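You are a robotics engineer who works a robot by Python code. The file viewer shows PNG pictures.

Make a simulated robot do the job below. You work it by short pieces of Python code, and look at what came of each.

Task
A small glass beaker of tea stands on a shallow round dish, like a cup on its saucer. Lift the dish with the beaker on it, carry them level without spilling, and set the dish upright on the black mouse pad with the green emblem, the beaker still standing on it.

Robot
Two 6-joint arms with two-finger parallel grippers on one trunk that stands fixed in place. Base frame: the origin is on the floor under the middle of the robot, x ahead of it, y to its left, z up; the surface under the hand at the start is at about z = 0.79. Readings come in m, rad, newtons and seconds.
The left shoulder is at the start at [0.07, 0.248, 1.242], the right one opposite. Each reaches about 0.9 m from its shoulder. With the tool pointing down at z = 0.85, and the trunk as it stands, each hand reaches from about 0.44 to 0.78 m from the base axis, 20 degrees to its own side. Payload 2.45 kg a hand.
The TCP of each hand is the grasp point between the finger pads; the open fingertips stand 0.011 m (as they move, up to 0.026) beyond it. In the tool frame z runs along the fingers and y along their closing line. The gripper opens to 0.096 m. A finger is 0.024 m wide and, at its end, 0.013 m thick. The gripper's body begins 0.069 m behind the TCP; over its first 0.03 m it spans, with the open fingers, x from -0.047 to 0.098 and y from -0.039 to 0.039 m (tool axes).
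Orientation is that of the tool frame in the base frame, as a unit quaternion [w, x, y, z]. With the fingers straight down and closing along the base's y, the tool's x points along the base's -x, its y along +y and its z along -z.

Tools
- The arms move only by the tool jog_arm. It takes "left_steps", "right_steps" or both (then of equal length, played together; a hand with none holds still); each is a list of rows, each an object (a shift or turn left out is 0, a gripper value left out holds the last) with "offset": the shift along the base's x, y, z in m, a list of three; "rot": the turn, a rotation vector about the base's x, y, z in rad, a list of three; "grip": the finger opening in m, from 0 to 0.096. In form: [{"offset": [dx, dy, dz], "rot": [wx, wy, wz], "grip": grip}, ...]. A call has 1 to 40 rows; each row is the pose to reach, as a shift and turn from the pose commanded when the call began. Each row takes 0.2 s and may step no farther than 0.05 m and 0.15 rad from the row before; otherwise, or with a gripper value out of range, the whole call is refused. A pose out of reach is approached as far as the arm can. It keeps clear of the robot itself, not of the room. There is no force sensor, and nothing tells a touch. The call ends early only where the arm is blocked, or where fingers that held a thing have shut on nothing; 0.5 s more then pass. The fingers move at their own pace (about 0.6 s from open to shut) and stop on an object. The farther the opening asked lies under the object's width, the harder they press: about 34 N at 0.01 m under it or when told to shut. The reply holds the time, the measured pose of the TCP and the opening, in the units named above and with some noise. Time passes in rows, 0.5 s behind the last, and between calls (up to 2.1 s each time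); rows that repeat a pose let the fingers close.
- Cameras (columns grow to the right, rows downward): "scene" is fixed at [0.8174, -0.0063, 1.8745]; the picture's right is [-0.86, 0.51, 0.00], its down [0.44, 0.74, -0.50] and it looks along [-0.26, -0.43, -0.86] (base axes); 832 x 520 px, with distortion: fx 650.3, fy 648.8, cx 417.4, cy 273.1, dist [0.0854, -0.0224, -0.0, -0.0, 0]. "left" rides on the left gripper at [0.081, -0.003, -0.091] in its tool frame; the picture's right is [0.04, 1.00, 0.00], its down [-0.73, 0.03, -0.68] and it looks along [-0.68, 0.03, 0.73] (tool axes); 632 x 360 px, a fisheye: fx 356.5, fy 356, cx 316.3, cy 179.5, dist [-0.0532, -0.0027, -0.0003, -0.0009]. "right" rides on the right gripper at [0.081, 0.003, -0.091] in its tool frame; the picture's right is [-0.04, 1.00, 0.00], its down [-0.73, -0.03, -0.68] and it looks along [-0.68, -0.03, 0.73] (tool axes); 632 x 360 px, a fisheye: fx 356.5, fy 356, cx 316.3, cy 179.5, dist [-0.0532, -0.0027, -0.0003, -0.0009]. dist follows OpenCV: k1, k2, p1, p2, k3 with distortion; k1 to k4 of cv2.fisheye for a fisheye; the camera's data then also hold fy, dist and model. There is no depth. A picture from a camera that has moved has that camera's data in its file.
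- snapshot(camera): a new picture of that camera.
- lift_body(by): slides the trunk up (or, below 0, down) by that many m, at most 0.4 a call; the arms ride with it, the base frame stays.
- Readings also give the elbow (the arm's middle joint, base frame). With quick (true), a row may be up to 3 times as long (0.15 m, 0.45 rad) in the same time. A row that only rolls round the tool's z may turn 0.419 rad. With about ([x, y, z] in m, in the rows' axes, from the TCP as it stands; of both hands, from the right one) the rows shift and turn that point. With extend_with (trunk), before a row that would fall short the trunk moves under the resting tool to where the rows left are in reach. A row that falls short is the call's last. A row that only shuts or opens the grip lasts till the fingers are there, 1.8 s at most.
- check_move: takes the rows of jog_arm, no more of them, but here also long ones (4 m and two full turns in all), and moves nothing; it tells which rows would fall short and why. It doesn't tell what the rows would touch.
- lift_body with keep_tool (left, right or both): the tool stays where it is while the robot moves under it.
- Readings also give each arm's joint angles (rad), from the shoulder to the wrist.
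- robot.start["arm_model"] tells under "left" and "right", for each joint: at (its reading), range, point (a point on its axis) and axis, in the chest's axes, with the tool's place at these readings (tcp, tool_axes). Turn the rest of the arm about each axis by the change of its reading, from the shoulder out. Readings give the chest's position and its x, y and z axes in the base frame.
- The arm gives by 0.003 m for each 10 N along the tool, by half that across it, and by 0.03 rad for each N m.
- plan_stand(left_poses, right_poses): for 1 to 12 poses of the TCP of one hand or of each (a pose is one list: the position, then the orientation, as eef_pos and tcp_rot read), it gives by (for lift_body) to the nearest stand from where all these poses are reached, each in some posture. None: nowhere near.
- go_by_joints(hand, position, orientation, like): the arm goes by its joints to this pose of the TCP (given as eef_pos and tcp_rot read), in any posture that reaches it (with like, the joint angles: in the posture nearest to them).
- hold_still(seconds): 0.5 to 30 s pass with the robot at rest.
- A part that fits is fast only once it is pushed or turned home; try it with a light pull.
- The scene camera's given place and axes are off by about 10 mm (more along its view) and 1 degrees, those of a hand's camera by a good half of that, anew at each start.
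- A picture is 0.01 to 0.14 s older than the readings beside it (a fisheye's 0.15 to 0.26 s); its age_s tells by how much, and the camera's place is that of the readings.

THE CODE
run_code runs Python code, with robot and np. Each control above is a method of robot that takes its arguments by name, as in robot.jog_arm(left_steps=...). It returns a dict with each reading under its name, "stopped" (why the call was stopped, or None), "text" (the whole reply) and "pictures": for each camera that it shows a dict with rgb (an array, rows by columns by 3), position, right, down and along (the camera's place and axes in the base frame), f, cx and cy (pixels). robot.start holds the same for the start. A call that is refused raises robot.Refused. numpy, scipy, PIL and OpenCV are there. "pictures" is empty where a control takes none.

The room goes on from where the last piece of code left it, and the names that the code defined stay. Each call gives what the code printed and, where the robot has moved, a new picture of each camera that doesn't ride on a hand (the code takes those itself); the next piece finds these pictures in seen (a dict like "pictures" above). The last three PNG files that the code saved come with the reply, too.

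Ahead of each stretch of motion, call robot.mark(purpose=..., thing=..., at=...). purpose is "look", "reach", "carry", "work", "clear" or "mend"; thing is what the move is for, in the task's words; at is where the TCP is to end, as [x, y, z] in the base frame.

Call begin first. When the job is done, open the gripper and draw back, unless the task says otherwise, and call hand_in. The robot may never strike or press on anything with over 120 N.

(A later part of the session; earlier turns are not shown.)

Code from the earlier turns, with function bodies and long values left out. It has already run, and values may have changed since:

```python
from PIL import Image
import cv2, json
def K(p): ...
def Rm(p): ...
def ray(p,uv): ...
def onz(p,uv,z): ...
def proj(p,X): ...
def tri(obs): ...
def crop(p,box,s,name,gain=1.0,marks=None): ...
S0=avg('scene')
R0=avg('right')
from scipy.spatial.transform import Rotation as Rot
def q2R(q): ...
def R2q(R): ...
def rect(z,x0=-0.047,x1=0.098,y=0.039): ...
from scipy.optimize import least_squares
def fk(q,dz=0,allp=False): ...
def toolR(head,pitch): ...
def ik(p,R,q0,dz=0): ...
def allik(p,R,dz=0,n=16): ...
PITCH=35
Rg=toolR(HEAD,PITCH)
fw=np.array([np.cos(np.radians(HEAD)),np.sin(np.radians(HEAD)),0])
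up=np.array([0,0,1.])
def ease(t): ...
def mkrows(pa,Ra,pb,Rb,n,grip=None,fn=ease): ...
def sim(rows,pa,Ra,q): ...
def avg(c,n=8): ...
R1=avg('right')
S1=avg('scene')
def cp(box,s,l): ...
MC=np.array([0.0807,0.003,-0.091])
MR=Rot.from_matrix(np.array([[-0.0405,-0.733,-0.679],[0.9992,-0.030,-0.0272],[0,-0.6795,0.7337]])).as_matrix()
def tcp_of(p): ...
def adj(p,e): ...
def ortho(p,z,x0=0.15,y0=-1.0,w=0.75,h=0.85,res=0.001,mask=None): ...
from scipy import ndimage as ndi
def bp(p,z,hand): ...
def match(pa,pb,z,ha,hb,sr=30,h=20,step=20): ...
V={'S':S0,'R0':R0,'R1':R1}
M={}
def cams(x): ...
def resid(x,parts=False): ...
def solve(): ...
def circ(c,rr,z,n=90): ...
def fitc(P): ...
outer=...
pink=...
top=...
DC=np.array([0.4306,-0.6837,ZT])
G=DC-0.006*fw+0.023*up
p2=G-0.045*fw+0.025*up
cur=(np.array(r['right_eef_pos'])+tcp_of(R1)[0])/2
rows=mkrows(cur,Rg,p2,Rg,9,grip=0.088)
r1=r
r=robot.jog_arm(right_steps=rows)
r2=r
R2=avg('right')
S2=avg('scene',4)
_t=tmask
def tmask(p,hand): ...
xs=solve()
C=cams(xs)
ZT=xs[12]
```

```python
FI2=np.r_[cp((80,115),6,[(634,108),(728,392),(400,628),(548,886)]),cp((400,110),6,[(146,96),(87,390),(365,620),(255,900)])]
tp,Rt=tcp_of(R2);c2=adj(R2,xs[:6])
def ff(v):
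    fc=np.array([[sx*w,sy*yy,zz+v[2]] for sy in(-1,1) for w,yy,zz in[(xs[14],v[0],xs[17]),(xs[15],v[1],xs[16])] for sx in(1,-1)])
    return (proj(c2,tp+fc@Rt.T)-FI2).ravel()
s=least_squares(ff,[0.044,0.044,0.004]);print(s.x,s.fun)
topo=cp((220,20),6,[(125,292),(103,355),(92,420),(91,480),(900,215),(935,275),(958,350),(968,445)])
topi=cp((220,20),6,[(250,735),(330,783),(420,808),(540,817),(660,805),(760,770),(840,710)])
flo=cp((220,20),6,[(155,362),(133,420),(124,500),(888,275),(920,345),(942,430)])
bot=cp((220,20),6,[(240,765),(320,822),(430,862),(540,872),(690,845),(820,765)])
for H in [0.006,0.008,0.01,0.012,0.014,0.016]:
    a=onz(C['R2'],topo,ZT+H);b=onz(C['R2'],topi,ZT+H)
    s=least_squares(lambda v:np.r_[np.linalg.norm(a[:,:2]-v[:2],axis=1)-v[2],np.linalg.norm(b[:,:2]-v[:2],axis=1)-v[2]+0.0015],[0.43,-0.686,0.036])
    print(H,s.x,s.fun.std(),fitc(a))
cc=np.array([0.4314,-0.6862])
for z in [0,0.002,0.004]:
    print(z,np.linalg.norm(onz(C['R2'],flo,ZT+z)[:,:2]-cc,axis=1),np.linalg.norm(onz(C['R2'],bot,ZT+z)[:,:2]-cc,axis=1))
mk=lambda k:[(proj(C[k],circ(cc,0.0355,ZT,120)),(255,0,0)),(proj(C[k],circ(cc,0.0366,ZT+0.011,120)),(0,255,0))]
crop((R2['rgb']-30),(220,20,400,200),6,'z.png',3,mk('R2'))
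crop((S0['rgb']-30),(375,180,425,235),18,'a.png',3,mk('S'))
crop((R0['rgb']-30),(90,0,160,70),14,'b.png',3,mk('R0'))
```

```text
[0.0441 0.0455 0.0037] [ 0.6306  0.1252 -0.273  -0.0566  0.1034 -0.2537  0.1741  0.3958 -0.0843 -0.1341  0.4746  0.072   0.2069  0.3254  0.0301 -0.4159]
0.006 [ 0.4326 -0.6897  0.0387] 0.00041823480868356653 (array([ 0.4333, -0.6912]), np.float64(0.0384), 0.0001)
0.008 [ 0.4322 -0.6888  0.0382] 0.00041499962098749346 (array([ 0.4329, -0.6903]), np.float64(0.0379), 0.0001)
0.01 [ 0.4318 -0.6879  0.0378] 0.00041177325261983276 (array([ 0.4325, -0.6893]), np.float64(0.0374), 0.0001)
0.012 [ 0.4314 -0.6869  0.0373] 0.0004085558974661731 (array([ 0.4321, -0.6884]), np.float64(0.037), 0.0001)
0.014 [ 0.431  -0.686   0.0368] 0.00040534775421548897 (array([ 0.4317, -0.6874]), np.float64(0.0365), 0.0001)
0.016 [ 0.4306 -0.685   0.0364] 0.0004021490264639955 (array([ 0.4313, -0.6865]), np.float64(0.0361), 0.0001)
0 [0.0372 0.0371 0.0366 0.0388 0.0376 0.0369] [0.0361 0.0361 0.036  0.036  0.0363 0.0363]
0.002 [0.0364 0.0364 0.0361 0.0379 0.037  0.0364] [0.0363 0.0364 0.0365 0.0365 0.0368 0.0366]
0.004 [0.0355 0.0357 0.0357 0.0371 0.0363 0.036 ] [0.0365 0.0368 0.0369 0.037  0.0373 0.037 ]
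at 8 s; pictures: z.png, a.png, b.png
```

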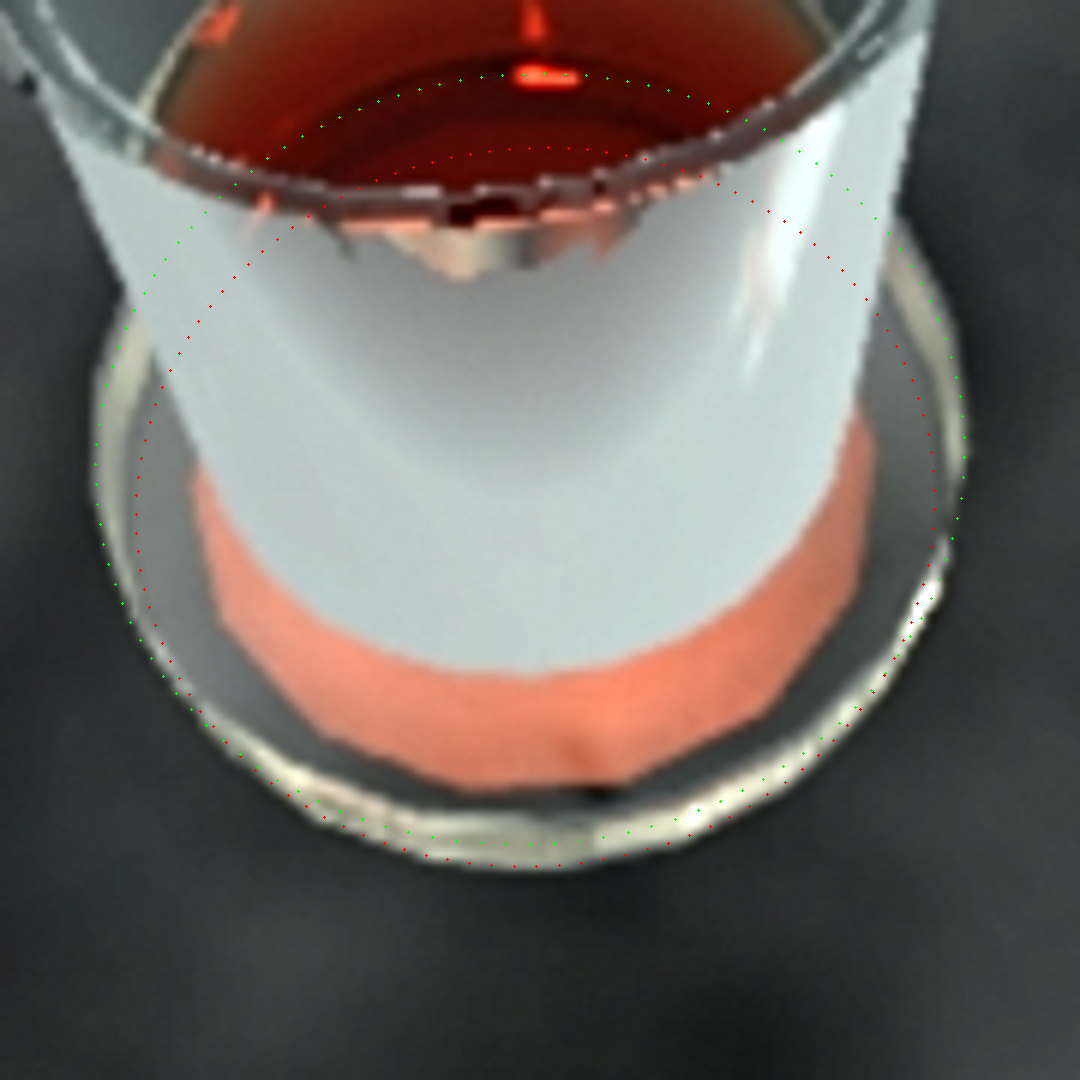

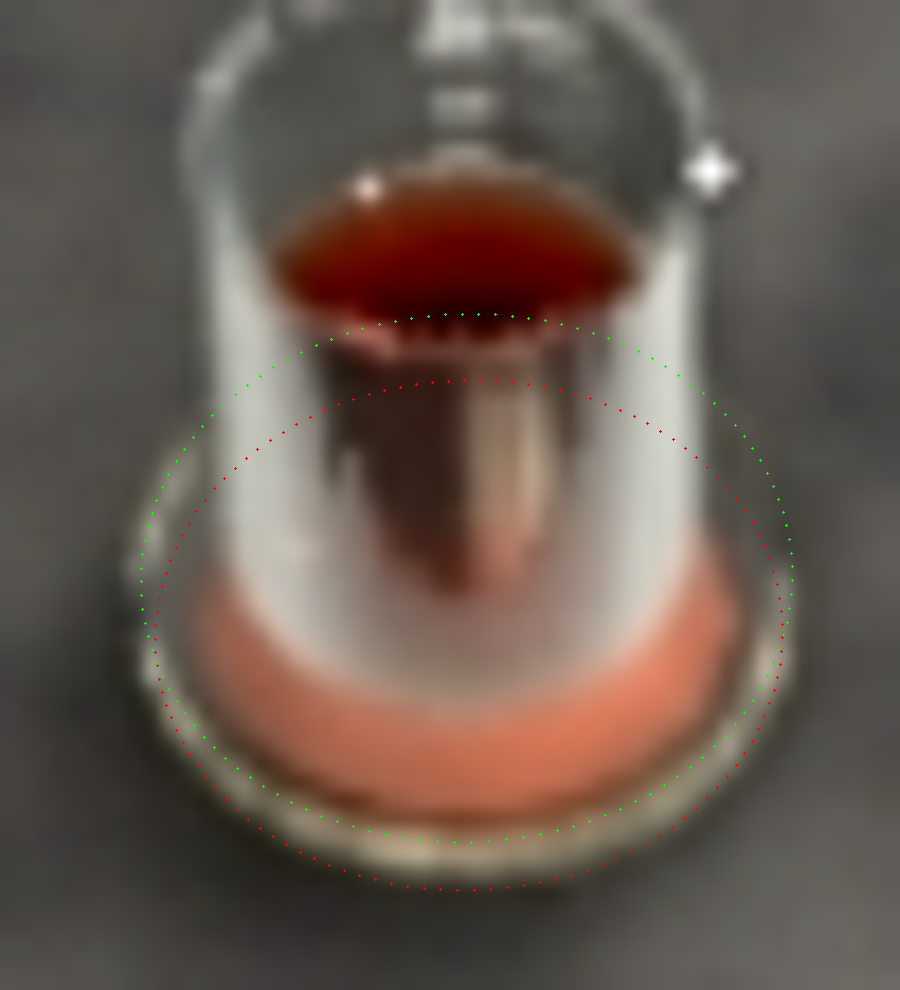

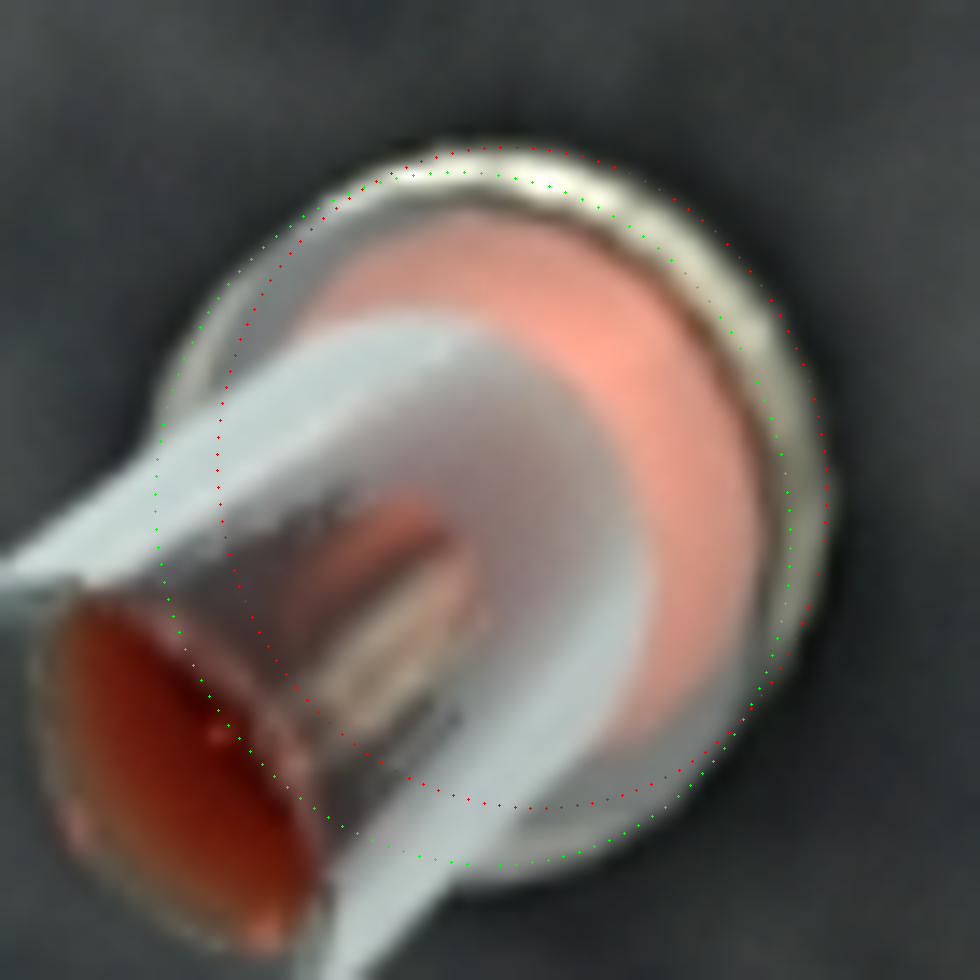

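```python
DC=np.array([0.4314,-0.6865,ZT])
G=DC-0.0074*fw;G[2]=0.8118
cur=tcp_of(adj(R2,xs[31:37]*0.5))[0];print(cur,G)
robot.mark(purpose='reach',thing='the dish with the beaker',at=G.tolist())
rows=mkrows(cur,Rg,G,Rg,7)
r=robot.jog_arm(right_steps=rows);print(r['text']);r3=r
```

```text
[ 0.4145 -0.6351  0.8387] [ 0.4291 -0.6795  0.8118]
t: 9.7
left_eef_pos: [0.6805, 0.2471, 1.0475]
left_tcp_rot: [-0.001, 0.0, 1.0, 0.0]
left_finger_gap: 0.0961
left_joint angles: [2.129, 0.0, 0.0, 1.189, 0.0, -0.937, -0.002]
left_elbow: [0.4037, 0.2479, 1.4147]
right_eef_pos: [0.4292, -0.6793, 0.8112]
right_tcp_rot: [0.271, 0.718, -0.52, 0.374]
right_finger_gap: 0.0881
right_joint angles: [1.693, 0.798, 0.0, 1.665, -2.632, -1.009, -0.084]
right_elbow: [0.3347, -0.5179, 1.243]
right joints allow a turn about the tool's z of: [2.967, -2.793]
trunk travel left (down, up): [-0.726, 0.114]
chest position: [0.0051, -0.0024, 1.242]
chest axes: [[1.0, 0.0, -0.0042], [0.0, 1.0, 0.0015], [0.0042, -0.0015, 1.0]]
at 10 s; pictures: scene
```

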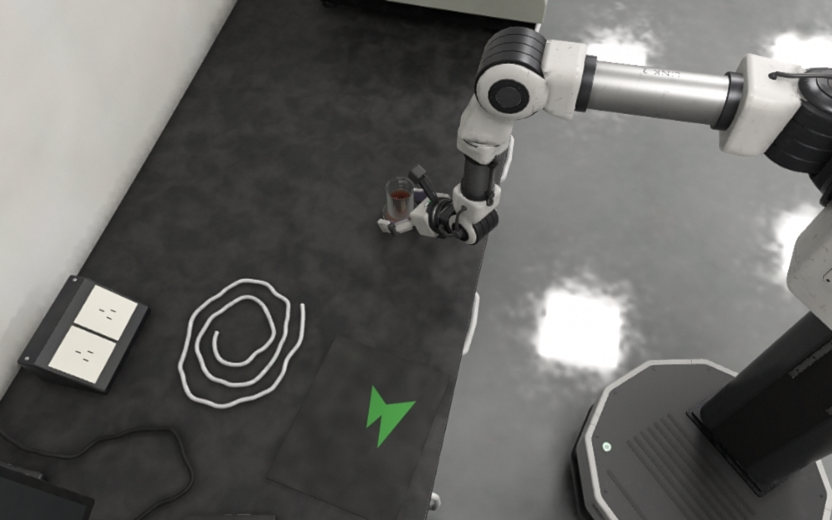

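```python
R3=avg('right');S3=avg('scene',4)
print(tcp_of(R3))
V['R3']=R3;C['R3']=adj(R3,xs[:6])
for b in ['S','R0','R1','R2']:
    M['R3',b]=match(C['R3'],C[b],ZT,True,b!='S',sr=6,h=16,step=14);print(b,len(M['R3',b][0]))
xs=solve();C=cams(xs);ZT=xs[12]
cc=DC[:2]
mk=lambda k:[(proj(C[k],circ(cc,0.0362,ZT,120)),(255,0,0)),(proj(C[k],circ(cc,0.0366,ZT+0.0135,120)),(0,255,0))]
crop(R3,(0,0,632,360),2,'r.png',1.5,mk('R3'))
crop(R3,(200,90,420,270),5,'z.png',1.7,mk('R3'))
crop(S3,(360,150,480,260),8,'a.png',1.7)
```

```text
(array([ 0.4294, -0.6814,  0.8109]), array([[ 0.178 , -0.9511,  0.2527],
       [-0.5459, -0.309 , -0.7787],
       [ 0.8187,  0.0005, -0.5743]]))
S 34
R0 7
R1 23
R2 22
hand [ 0.004  -0.0031 -0.0011 -0.004   0.0066 -0.0055] [0.0002 0.0005 0.0007 0.0014 0.0013 0.0016] 
scene [0.0067 0.0033 0.0014 0.0081 0.0073 0.0143] 
z.. [ 0.7852  0.0031  0.0121  0.0114 -0.0316  0.0106  0.0493] [0.0021 0.0005 0.0002 0.0002 0.0008 0.0007 0.0002] 
 [[-0.0001  0.0003 -0.0012 -0.0014  0.0004 -0.0007]
 [ 0.     -0.0009  0.0023  0.0005  0.0002  0.0007]
 [ 0.0002  0.      0.0011  0.0004  0.0001  0.0005]
 [-0.0005  0.0022 -0.0015 -0.0006 -0.0013  0.0004]]
{('R0', 'S'): 0.3, ('R1', 'S'): 0.22, ('R1', 'R0'): 0.24, ('R2', 'S'): 0.37, ('R2', 'R0'): 0.23, ('R2', 'R1'): 0.51, ('R3', 'S'): 0.26, ('R3', 'R0'): 0.35, ('R3', 'R1'): 0.55, ('R3', 'R2'): 0.7, 'emR1': 1.2, 'emR0': 0.71, 'fi': 0.38, 'pr': 1.2}
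at 10 s; pictures: r.png, z.png, a.png
```

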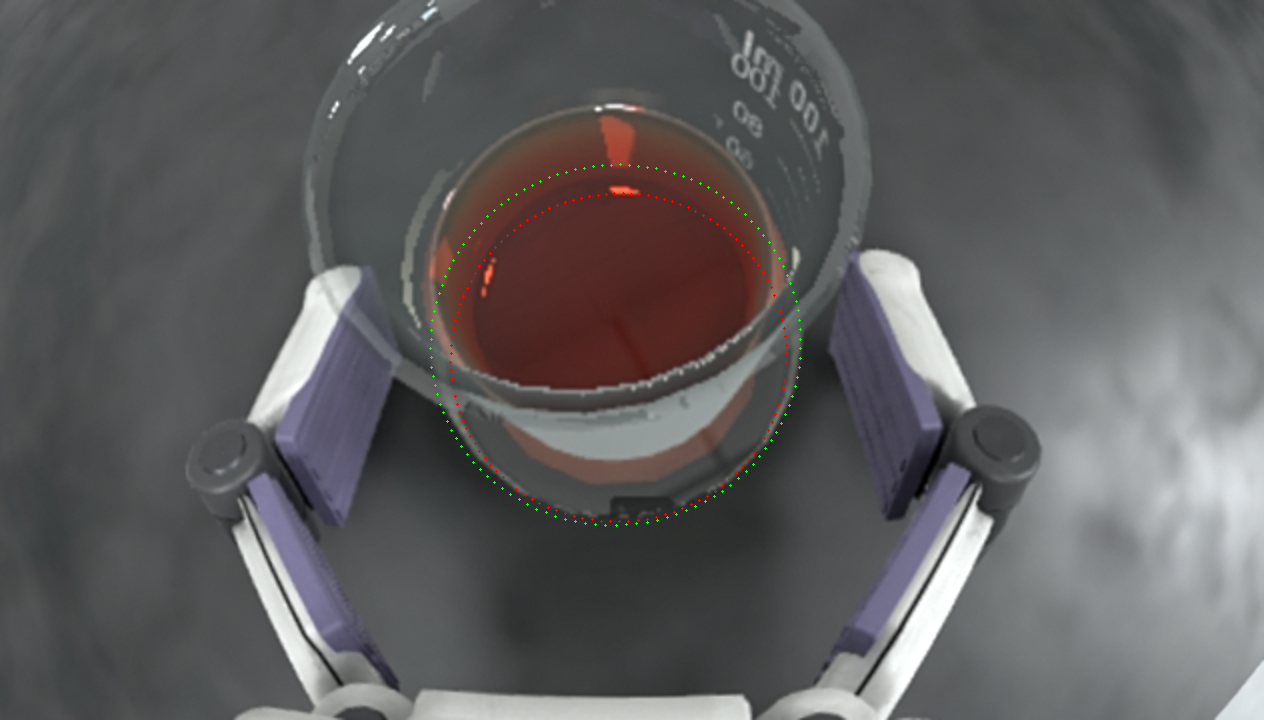

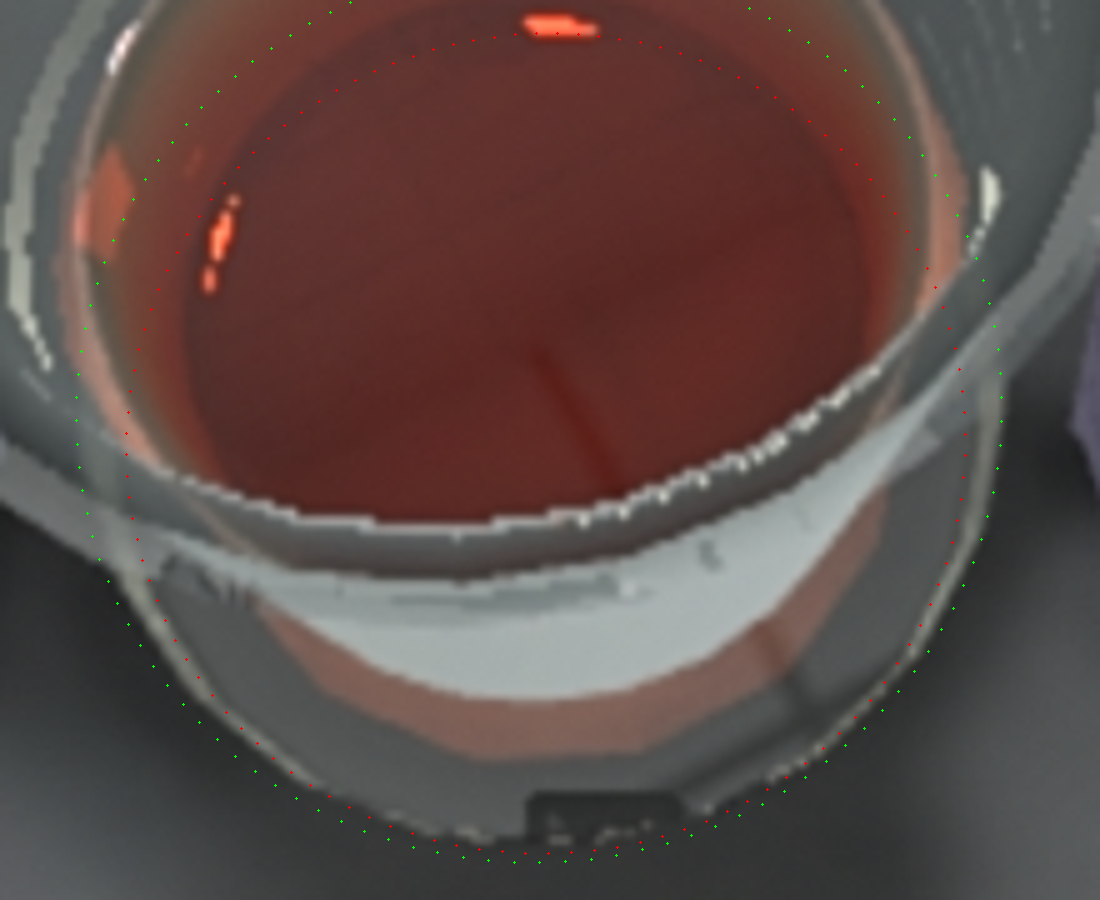

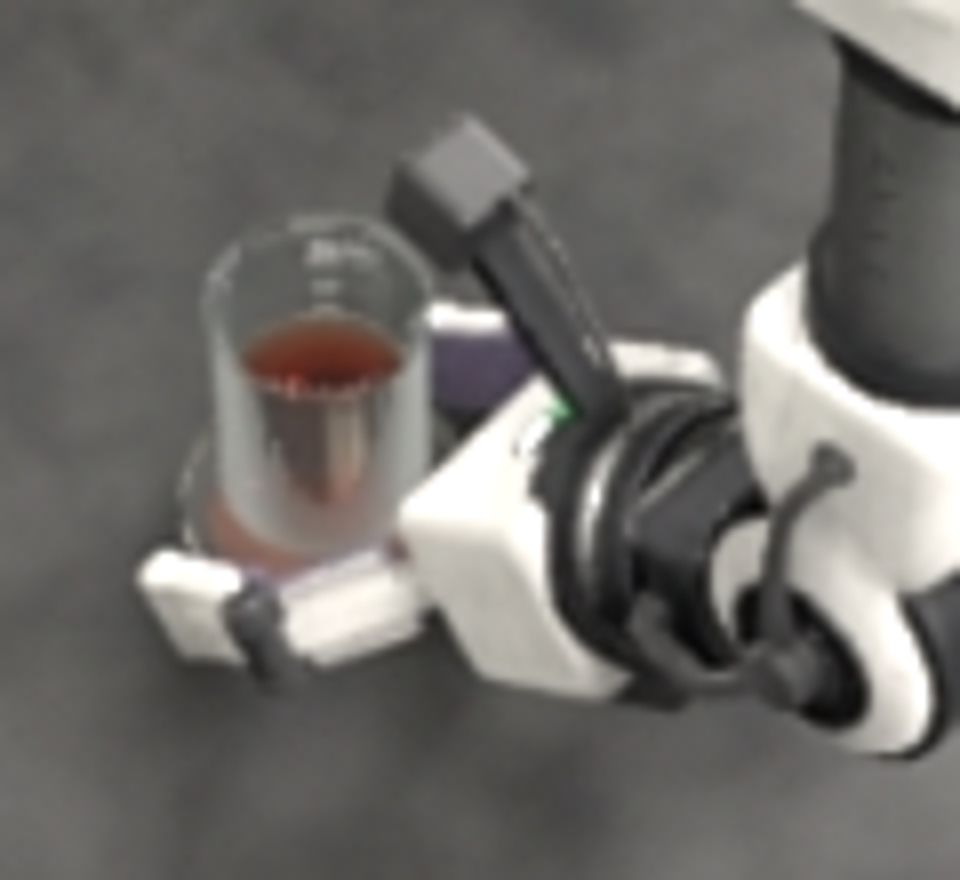

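```python
def withpose(p,tp,Rt):
    q=dict(p);q['position']=np.array(tp)+Rt@MC;q['right'],q['down'],q['along']=(Rt@MR).T;return q
rd=[robot.start,r1,r2,r3];RR=[R0,R1,R2,R3];SS=[S0,S1,S2,S3]
TP=[(np.array(a['right_eef_pos'])+tcp_of(p)[0])/2 for a,p in zip(rd,RR)]
TR=[Rot.from_matrix([q2R(a['right_tcp_rot']),tcp_of(p)[1]]).mean().as_matrix() for a,p in zip(rd,RR)]
for a,t in zip(rd,TP):
    CH=np.array(a['chest position']);print(t,fk(np.array(a['right_joint angles']))[0]-t)
for i in range(4): V['R%d'%i]=withpose(RR[i],TP[i],TR[i])
for it in range(2):
    for a,b in M:
        kw=dict(h=16,step=14) if a in('R2','R3') else {}
        M[a,b]=match(C[a],C[b],ZT,True,b!='S',sr=4,**kw)
    xs=solve();C=cams(xs);ZT=xs[12]
def tool_outline(i):
    c=adj(V['R%d'%i],xs[:6]);a=RR[i]['rgb'];m=(a.min(2)>125)
    lab,_=ndi.label(m);out=[]
    for u,v in ([(152,160),(462,152)] if i<2 else [(163,155),(450,148)]):
        mm=(lab==lab[v,u]).astype(np.uint8);mm[:v-35]=0;mm[v+62:]=0;mm[:,:u-45]=0;mm[:,u+42:]=0
        ct=max(cv2.findContours(mm,cv2.RETR_EXTERNAL,cv2.CHAIN_APPROX_NONE)[0],key=len)[::4,0]
        d=ray(c,ct)@TR[i];o=TR[i].T@(c['position']-TP[i])
        out.append(o+d*((0.0115-o[0])/d[:,0])[:,None])
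    return out
OL=[tool_outline(1),tool_outline(1),tool_outline(2),tool_outline(2)]
ims=[]
for i in range(4):
    tp,Rt=tcp_of(adj(V['R%d'%i],xs[19+6*i:25+6*i]))
    uv=proj(C['S'],tp+np.vstack(OL[i])@Rt.T);c0=np.round(proj(C['S'],tp)[0]).astype(int)
    crop(SS[i],(c0[0]-36,c0[1]-32,c0[0]+40,c0[1]+36),10,'t.png',1.3,[(uv,(255,0,0))]);ims.append(np.array(Image.open('t.png')))
Image.fromarray(np.vstack([np.hstack(ims[:2]),np.hstack(ims[2:])])).save('t.png')
```

```text
[ 0.4008 -0.4375  1.1111] [-0.0042  0.0028  0.0029]
[ 0.3926 -0.5657  0.9528] [-0.0036  0.0017  0.0024]
[ 0.4144 -0.6356  0.8387] [-0.0021  0.0016  0.003 ]
[ 0.4293 -0.6803  0.811 ] [-0.0026  0.0003  0.0037]
hand [ 0.0039 -0.0031 -0.0011 -0.0041  0.0069 -0.0055] [0.0002 0.0005 0.0007 0.0013 0.0013 0.0015] 
scene [0.007  0.0026 0.0037 0.0079 0.0072 0.0138] 
z.. [ 0.7856  0.0031  0.0121  0.0114 -0.0316  0.0106  0.0493] [0.0019 0.0005 0.0002 0.0002 0.0008 0.0007 0.0002] 
 [[-0.0001  0.0003 -0.0014 -0.0007  0.0003 -0.0004]
 [ 0.0001 -0.0011  0.003   0.0001  0.0002  0.0001]
 [ 0.      0.0001  0.0011  0.0001 -0.      0.0001]
 [-0.0004  0.0015 -0.0012 -0.0004 -0.0009  0.0011]]
{('R0', 'S'): 0.3, ('R1', 'S'): 0.23, ('R1', 'R0'): 0.29, ('R2', 'S'): 0.38, ('R2', 'R0'): 0.52, ('R2', 'R1'): 0.63, ('R3', 'S'): 0.27, ('R3', 'R0'): 0.3, ('R3', 'R1'): 0.45, ('R3', 'R2'): 0.49, 'emR1': 1.2, 'emR0': 0.73, 'fi': 0.38, 'pr': 1.21}
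hand [ 0.004  -0.0031 -0.0011 -0.0041  0.0068 -0.0055] [0.0002 0.0005 0.0007 0.0013 0.0013 0.0015] 
scene [0.0072 0.0025 0.0036 0.0078 0.0071 0.0139] 
z.. [ 0.7856  0.0031  0.0121  0.0114 -0.0316  0.0106  0.0493] [0.0019 0.0005 0.0002 0.0002 0.0008 0.0007 0.0002] 
 [[-0.0001  0.0003 -0.0013 -0.0007  0.0004 -0.0004]
 [ 0.0001 -0.0011  0.003   0.0001  0.0002  0.0001]
 [ 0.      0.0001  0.0011  0.0001 -0.      0.0001]
 [-0.0004  0.0015 -0.0012 -0.0004 -0.0009  0.0011]]
{('R0', 'S'): 0.3, ('R1', 'S'): 0.23, ('R1', 'R0'): 0.29, ('R2', 'S'): 0.34, ('R2', 'R0'): 0.52, ('R2', 'R1'): 0.63, ('R3', 'S'): 0.28, ('R3', 'R0'): 0.3, ('R3', 'R1'): 0.46, ('R3', 'R2'): 0.5, 'emR1': 1.2, 'emR0': 0.72, 'fi': 0.39, 'pr': 1.21}
at 10 s; pictures: t.png
```

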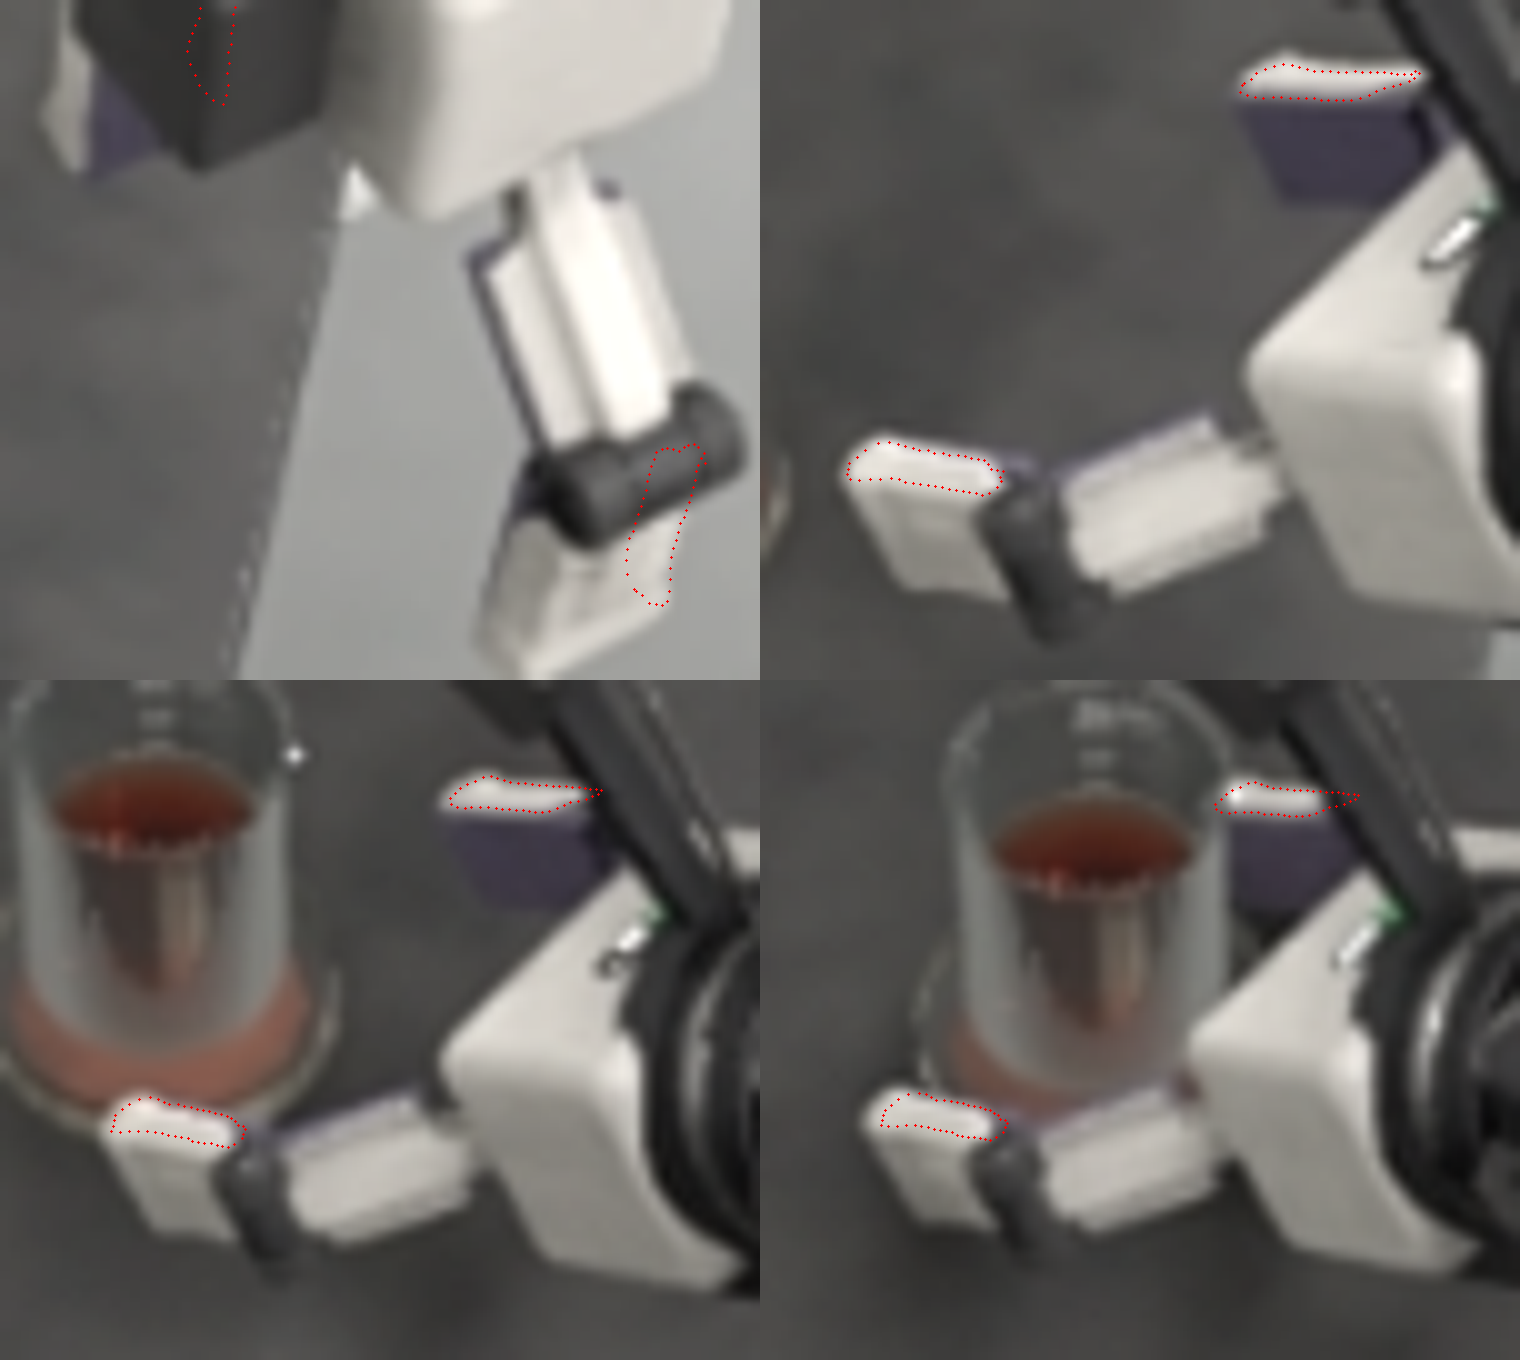

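```python
# finger centroids in the scene: shift that best lays the outline on the bright face
def fshift(i,j):
    tp,Rt=TP[i],TR[i];uv=proj(C['S'],tp+OL[i][j]@Rt.T);g=SS[i]['rgb'].mean(2)
    m=np.zeros((400,400),np.uint8);o=uv.mean(0)-20
    cv2.fillPoly(m,[np.round((uv-o)*10).astype(np.int32)],1)
    if j==1: m[:,int((uv[:,0].min()+9-o[0])*10):]=0
    ring=cv2.dilate(m,np.ones((25,25),np.uint8))-m
    if j==1: ring[:,int((uv[:,0].min()+9-o[0])*10):]=0
    a=np.argwhere(m)[::7]/10+o[::-1];b=np.argwhere(ring)[::7]/10+o[::-1];best=[]
    for du in np.arange(-2,2.01,0.1):
        for dv in np.arange(-2,2.01,0.1):
            best.append((ndi.map_coordinates(g,(a+[dv,du]).T,order=1).mean()-ndi.map_coordinates(g,(b+[dv,du]).T,order=1).mean(),du,dv))
    _,du,dv=max(best);X=OL[i][j].mean(0)
    print(i,j,round(du,1),round(dv,1));return i,X,proj(C['S'],tp+Rt@X)[0]+[du,dv]
FS=[fshift(i,j) for i in(1,2,3) for j in(0,1)]
PV={'R3':cp((200,90),5,[(320,692),(475,762),(645,750),(793,675),(880,545)]),'R2':cp((220,20),6,[(322,732),(470,790),(625,782),(765,712),(856,592)])}
top['R3']=cp((0,0),2,[(303,190),(325,85),(375,20),(815,15),(858,95),(872,180),(850,265),(330,295),(400,378)])
rim3=cp((200,90),5,[(112,570),(170,672),(250,752),(320,795),(490,847),(640,836),(800,775),(915,660),(980,545),(1004,420)])
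NX=len(xs)
def res2(y,parts=False):
    x=y[:NX];e=y[NX:]
    for n in V:
        s=1+(e[0] if n!='S' else e[1]);V[n]=dict(V[n]);V[n]['f']=(356.5 if n!='S' else 650.3)*s;V[n]['fy']=(356 if n!='S' else 648.8)*s
    res=resid(x,True);C=cams(x);z=x[12]
    for k in M: res[k]=res[k]*(0.1 if k[0] in('R2','R3') else 0.4)
    res['fs']=np.concatenate([(proj(C['S'],(lambda t:t[0]+t[1]@X)(tcp_of(adj(V['R%d'%i],x[19+6*i:25+6*i]))))[0]-uv)/0.35 for i,X,uv in FS])
    res['f']=e[:2]/0.003
    rr=lambda k,uv,zz,c,r_:(np.linalg.norm(onz(C[k],uv,zz)[:,:2]-c,axis=1)-r_)/(np.linalg.norm(C[k]['position']-[c[0],c[1],zz])/C[k]['f'])
    res['pink']=np.concatenate([rr(k,PV[k],z+e[2],e[3:5],e[5])/0.5 for k in PV]+[rr('R2',pink['R2'],z+e[2],e[3:5],e[5])/0.5]+[rr(k,pink[k],z+e[2],e[3:5],e[5]*0.988)/0.6 for k in('R0','R1','S')])
    res['pv']=(proj(C['R3'],onz(C['R2'],PV['R2'],z+e[2]))-PV['R3']).ravel()/0.8
    res['top']=np.concatenate([rr(k,top[k],z+e[6],e[7:9],e[9])/(2.5 if k=='R3' else 1) for k in top])
    res['rim']=np.r_[rr('R3',rim3,z+e[10],e[11:13],e[13]),rr('R2',topo,z+e[10],e[11:13],e[13])]/0.6
    res['con']=(e[11:13]-e[3:5])/0.0005
    return res if parts else np.concatenate(list(res.values()))
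y0=np.r_[xs,0,0,0.004,0.431,-0.686,0.03,0.088,0.431,-0.686,0.0278,0.013,0.431,-0.686,0.0366]
s=least_squares(res2,y0,loss='soft_l1',f_scale=2,x_scale=0.001);sd=np.sqrt(np.diag(np.linalg.inv(s.jac.T@s.jac)));y=s.x
print(y[:12],'\n',y[12:19],sd[12:19],'\n',y[19:NX].reshape(-1,6),'\n',y[NX:],'\n',sd[NX:])
print({k:round(float(np.sqrt(np.mean(v**2))),2) for k,v in res2(y,True).items()})
tp,Rt=tcp_of(adj(V['R3'],y[37:43]));corner=tp+Rt@[-0.012,0,y[17]+0.0094];d=corner-np.r_[y[NX+11:NX+13],y[12]]
print('closed corner: ahead',d@fw,'left',d@np.cross(up,fw),'above',d[2])
```

```text
1 0 -0.8 0.2
1 1 -0.9 -0.2
2 0 -0.9 0.6
2 1 -1.1 0.4
3 0 -0.9 0.3
3 1 0.1 0.0
[ 0.0038 -0.0028 -0.0014 -0.0041  0.0077 -0.0058  0.0081  0.0045  0.0067  0.01    0.0071  0.014 ] 
 [ 0.7869  0.0029  0.0121  0.0114 -0.032   0.0101  0.0492] [0.001  0.0006 0.0002 0.0002 0.0006 0.0006 0.0002] 
 [[ 0.0002 -0.     -0.001  -0.0001 -0.0011  0.0001]
 [ 0.0002 -0.0008  0.002   0.0009  0.001  -0.0001]
 [-0.0002 -0.0004  0.0006 -0.0002  0.0004 -0.0001]
 [-0.0005  0.0012 -0.0014 -0.001  -0.0003  0.0003]] 
 [ 0.0001  0.0004  0.0039  0.4311 -0.6869  0.03    0.0888  0.4311 -0.687   0.0278  0.0174  0.431  -0.6866  0.0358] 
 [0.0017 0.0028 0.0008 0.0005 0.0007 0.0002 0.0008 0.0005 0.0008 0.0002 0.0016 0.0005 0.0008 0.0004]
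{('R0', 'S'): 0.13, ('R1', 'S'): 0.13, ('R1', 'R0'): 0.15, ('R2', 'S'): 0.05, ('R2', 'R0'): 0.07, ('R2', 'R1'): 0.1, ('R3', 'S'): 0.04, ('R3', 'R0'): 0.04, ('R3', 'R1'): 0.1, ('R3', 'R2'): 0.07, 'emR1': 1.19, 'emR0': 0.68, 'fi': 0.39, 'pr': 1.02, 'fs': 0.92, 'f': 0.09, 'pink': 0.72, 'pv': 1.12, 'top': 0.66, 'rim': 0.79, 'con': 0.42}
closed corner: ahead 0.0010753522113538447 left 0.0008504363575551259 above 0.0042653889841781645
at 10 s; pictures: none, as the robot has not moved
```

```python
xs=y[:NX];C=cams(xs);ZT=xs[12]
off=0.001*fw-0.0012*up-0.0005*np.cross(up,fw)
robot.mark(purpose='reach',thing='the dish with the beaker',at=(TP[3]+off).tolist())
gs=[0.081,0.076,0.072,0.068,0.062,0.062]
rows=[{'offset':(off*min(1,(i+1)/2)).tolist(),'grip':g} for i,g in enumerate(gs)]
r=robot.jog_arm(right_steps=rows);print(r['text']);r4=r
R4=avg('right',4);print(tcp_of(R4))
crop(R4,(0,0,632,360),2,'r.png',1.5)
S4=avg('scene',4);crop(S4,(360,150,480,260),8,'a.png',1.7)
```

```text
t: 12.2
left_eef_pos: [0.6804, 0.2474, 1.0474]
left_tcp_rot: [-0.001, 0.0, 1.0, 0.0]
left_finger_gap: 0.0961
left_joint angles: [2.129, 0.0, 0.0, 1.187, 0.0, -0.939, -0.002]
left_elbow: [0.4048, 0.2488, 1.4154]
right_eef_pos: [0.429, -0.6805, 0.8119]
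right_tcp_rot: [0.271, 0.718, -0.521, 0.373]
right_finger_gap: 0.0715
right_joint angles: [1.693, 0.798, 0.0, 1.665, -2.635, -1.011, -0.084]
right_elbow: [0.3362, -0.5171, 1.2418]
right joints allow a turn about the tool's z of: [2.967, -2.793]
trunk travel left (down, up): [-0.726, 0.114]
chest position: [0.0049, -0.0019, 1.242]
chest axes: [[1.0, 0.0, -0.004], [0.0, 1.0, 0.0011], [0.004, -0.0011, 1.0]]
(array([ 0.4281, -0.6798,  0.8113]), array([[ 0.1796, -0.9502,  0.2546],
       [-0.5447, -0.3117, -0.7785],
       [ 0.8191,  0.0011, -0.5736]]))
at 12 s; pictures: scene, r.png, a.png
```

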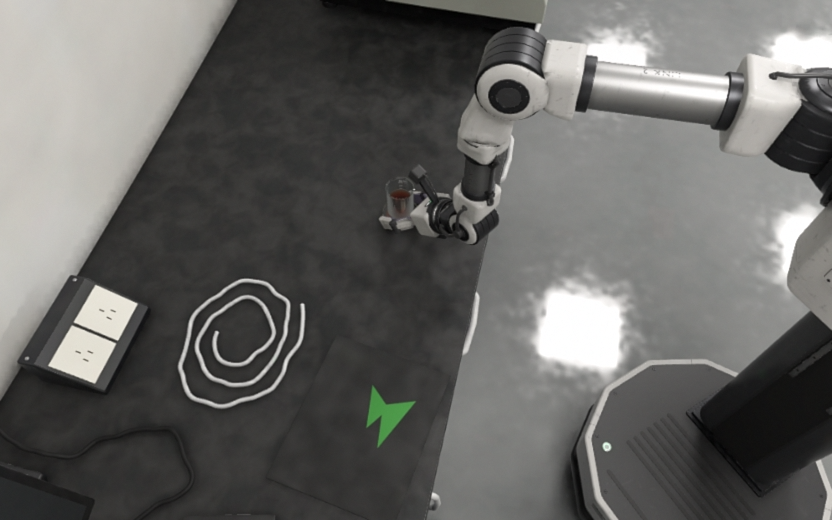

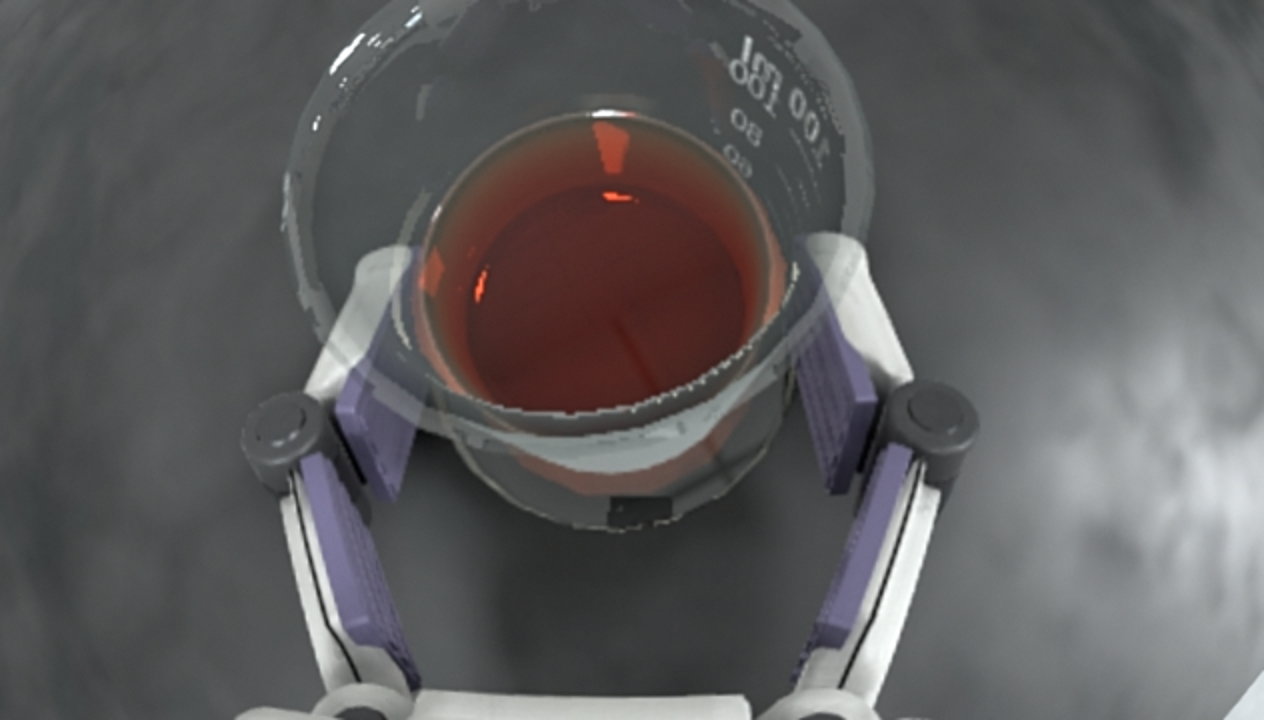

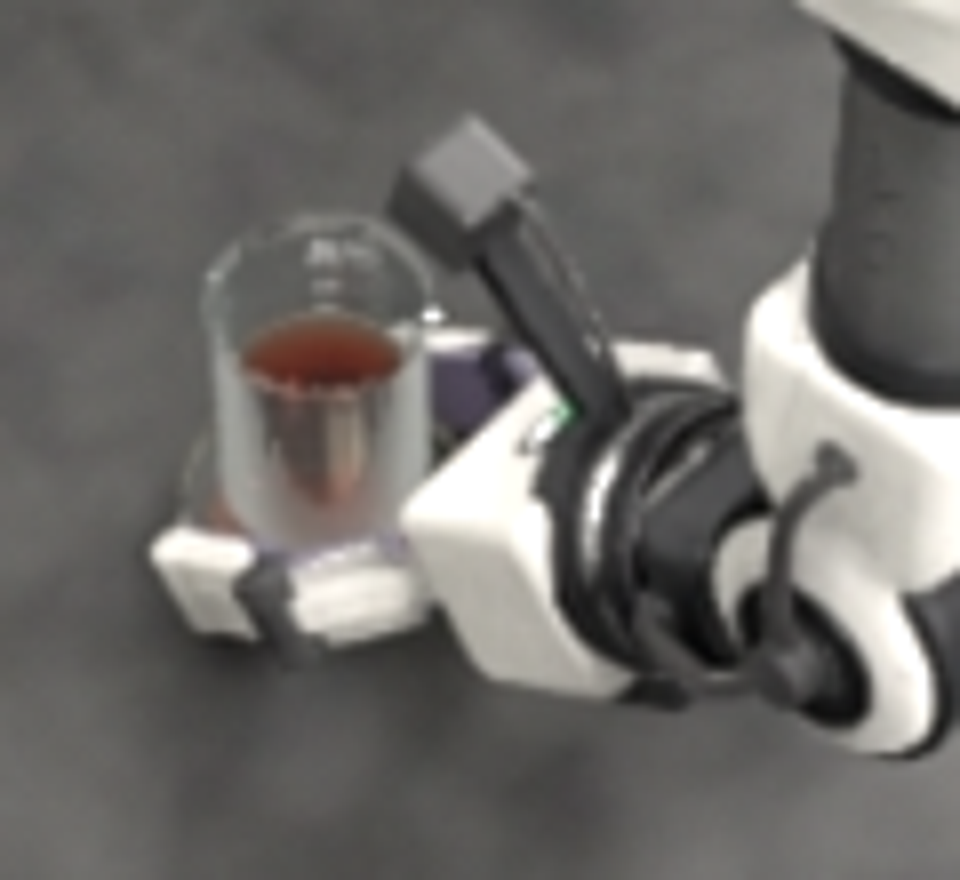

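```python
pc=onz(C['S'],cp((200,250),3,[(413,256),(750,377),(200,682)]),ZT+0.003);PC=(pc[1]+pc[2])/2;print(pc,PC)
def mj(t): return 10*t**3-15*t**4+6*t**5
H2=-47;Rp=toolR(H2,PITCH);fw2=np.array([np.cos(np.radians(H2)),np.sin(np.radians(H2)),0])
PL=PC+[-0.01,0,0]-0.007*fw2;PL[2]=0.8112+0.003;print(PL)
robot.mark(purpose='carry',thing='the dish with the beaker',at=PL.tolist())
rows=mkrows(np.zeros(3),Rg,0.022*up,Rg,7,fn=mj)
r=robot.jog_arm(right_steps=rows);print(r['text']);r5=r
R5=avg('right',4);print(tcp_of(R5))
crop(R5,(0,0,632,360),2,'r.png',1.5)
S5=avg('scene',4);crop(S5,(360,150,480,260),8,'a.png',1.7)
```

```text
[[ 0.6683 -0.5136  0.7899]
 [ 0.537  -0.3408  0.7899]
 [ 0.8824 -0.3509  0.7899]] [ 0.7097 -0.3458  0.7899]
[ 0.6949 -0.3407  0.8142]
t: 13.9
left_eef_pos: [0.6805, 0.2471, 1.0474]
left_tcp_rot: [-0.001, 0.0, 1.0, 0.0]
left_finger_gap: 0.0961
left_joint angles: [2.129, 0.002, 0.0, 1.189, 0.0, -0.937, -0.002]
left_elbow: [0.4037, 0.2458, 1.4161]
right_eef_pos: [0.4291, -0.6814, 0.8305]
right_tcp_rot: [0.271, 0.719, -0.521, 0.372]
right_finger_gap: 0.0715
right_joint angles: [1.772, 0.848, 0.0, 1.716, -2.641, -1.037, -0.152]
right_elbow: [0.3197, -0.5282, 1.26]
right joints allow a turn about the tool's z of: [3.142, -2.793]
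trunk travel left (down, up): [-0.726, 0.114]
chest position: [0.0052, -0.0026, 1.242]
chest axes: [[1.0, 0.0, -0.0042], [0.0, 1.0, 0.0017], [0.0042, -0.0017, 1.0]]
(array([ 0.4289, -0.6828,  0.8318]), array([[ 0.1796, -0.9503,  0.2544],
       [-0.5467, -0.3116, -0.7772],
       [ 0.8178,  0.0007, -0.5754]]))
at 14 s; pictures: scene, r.png, a.png
```

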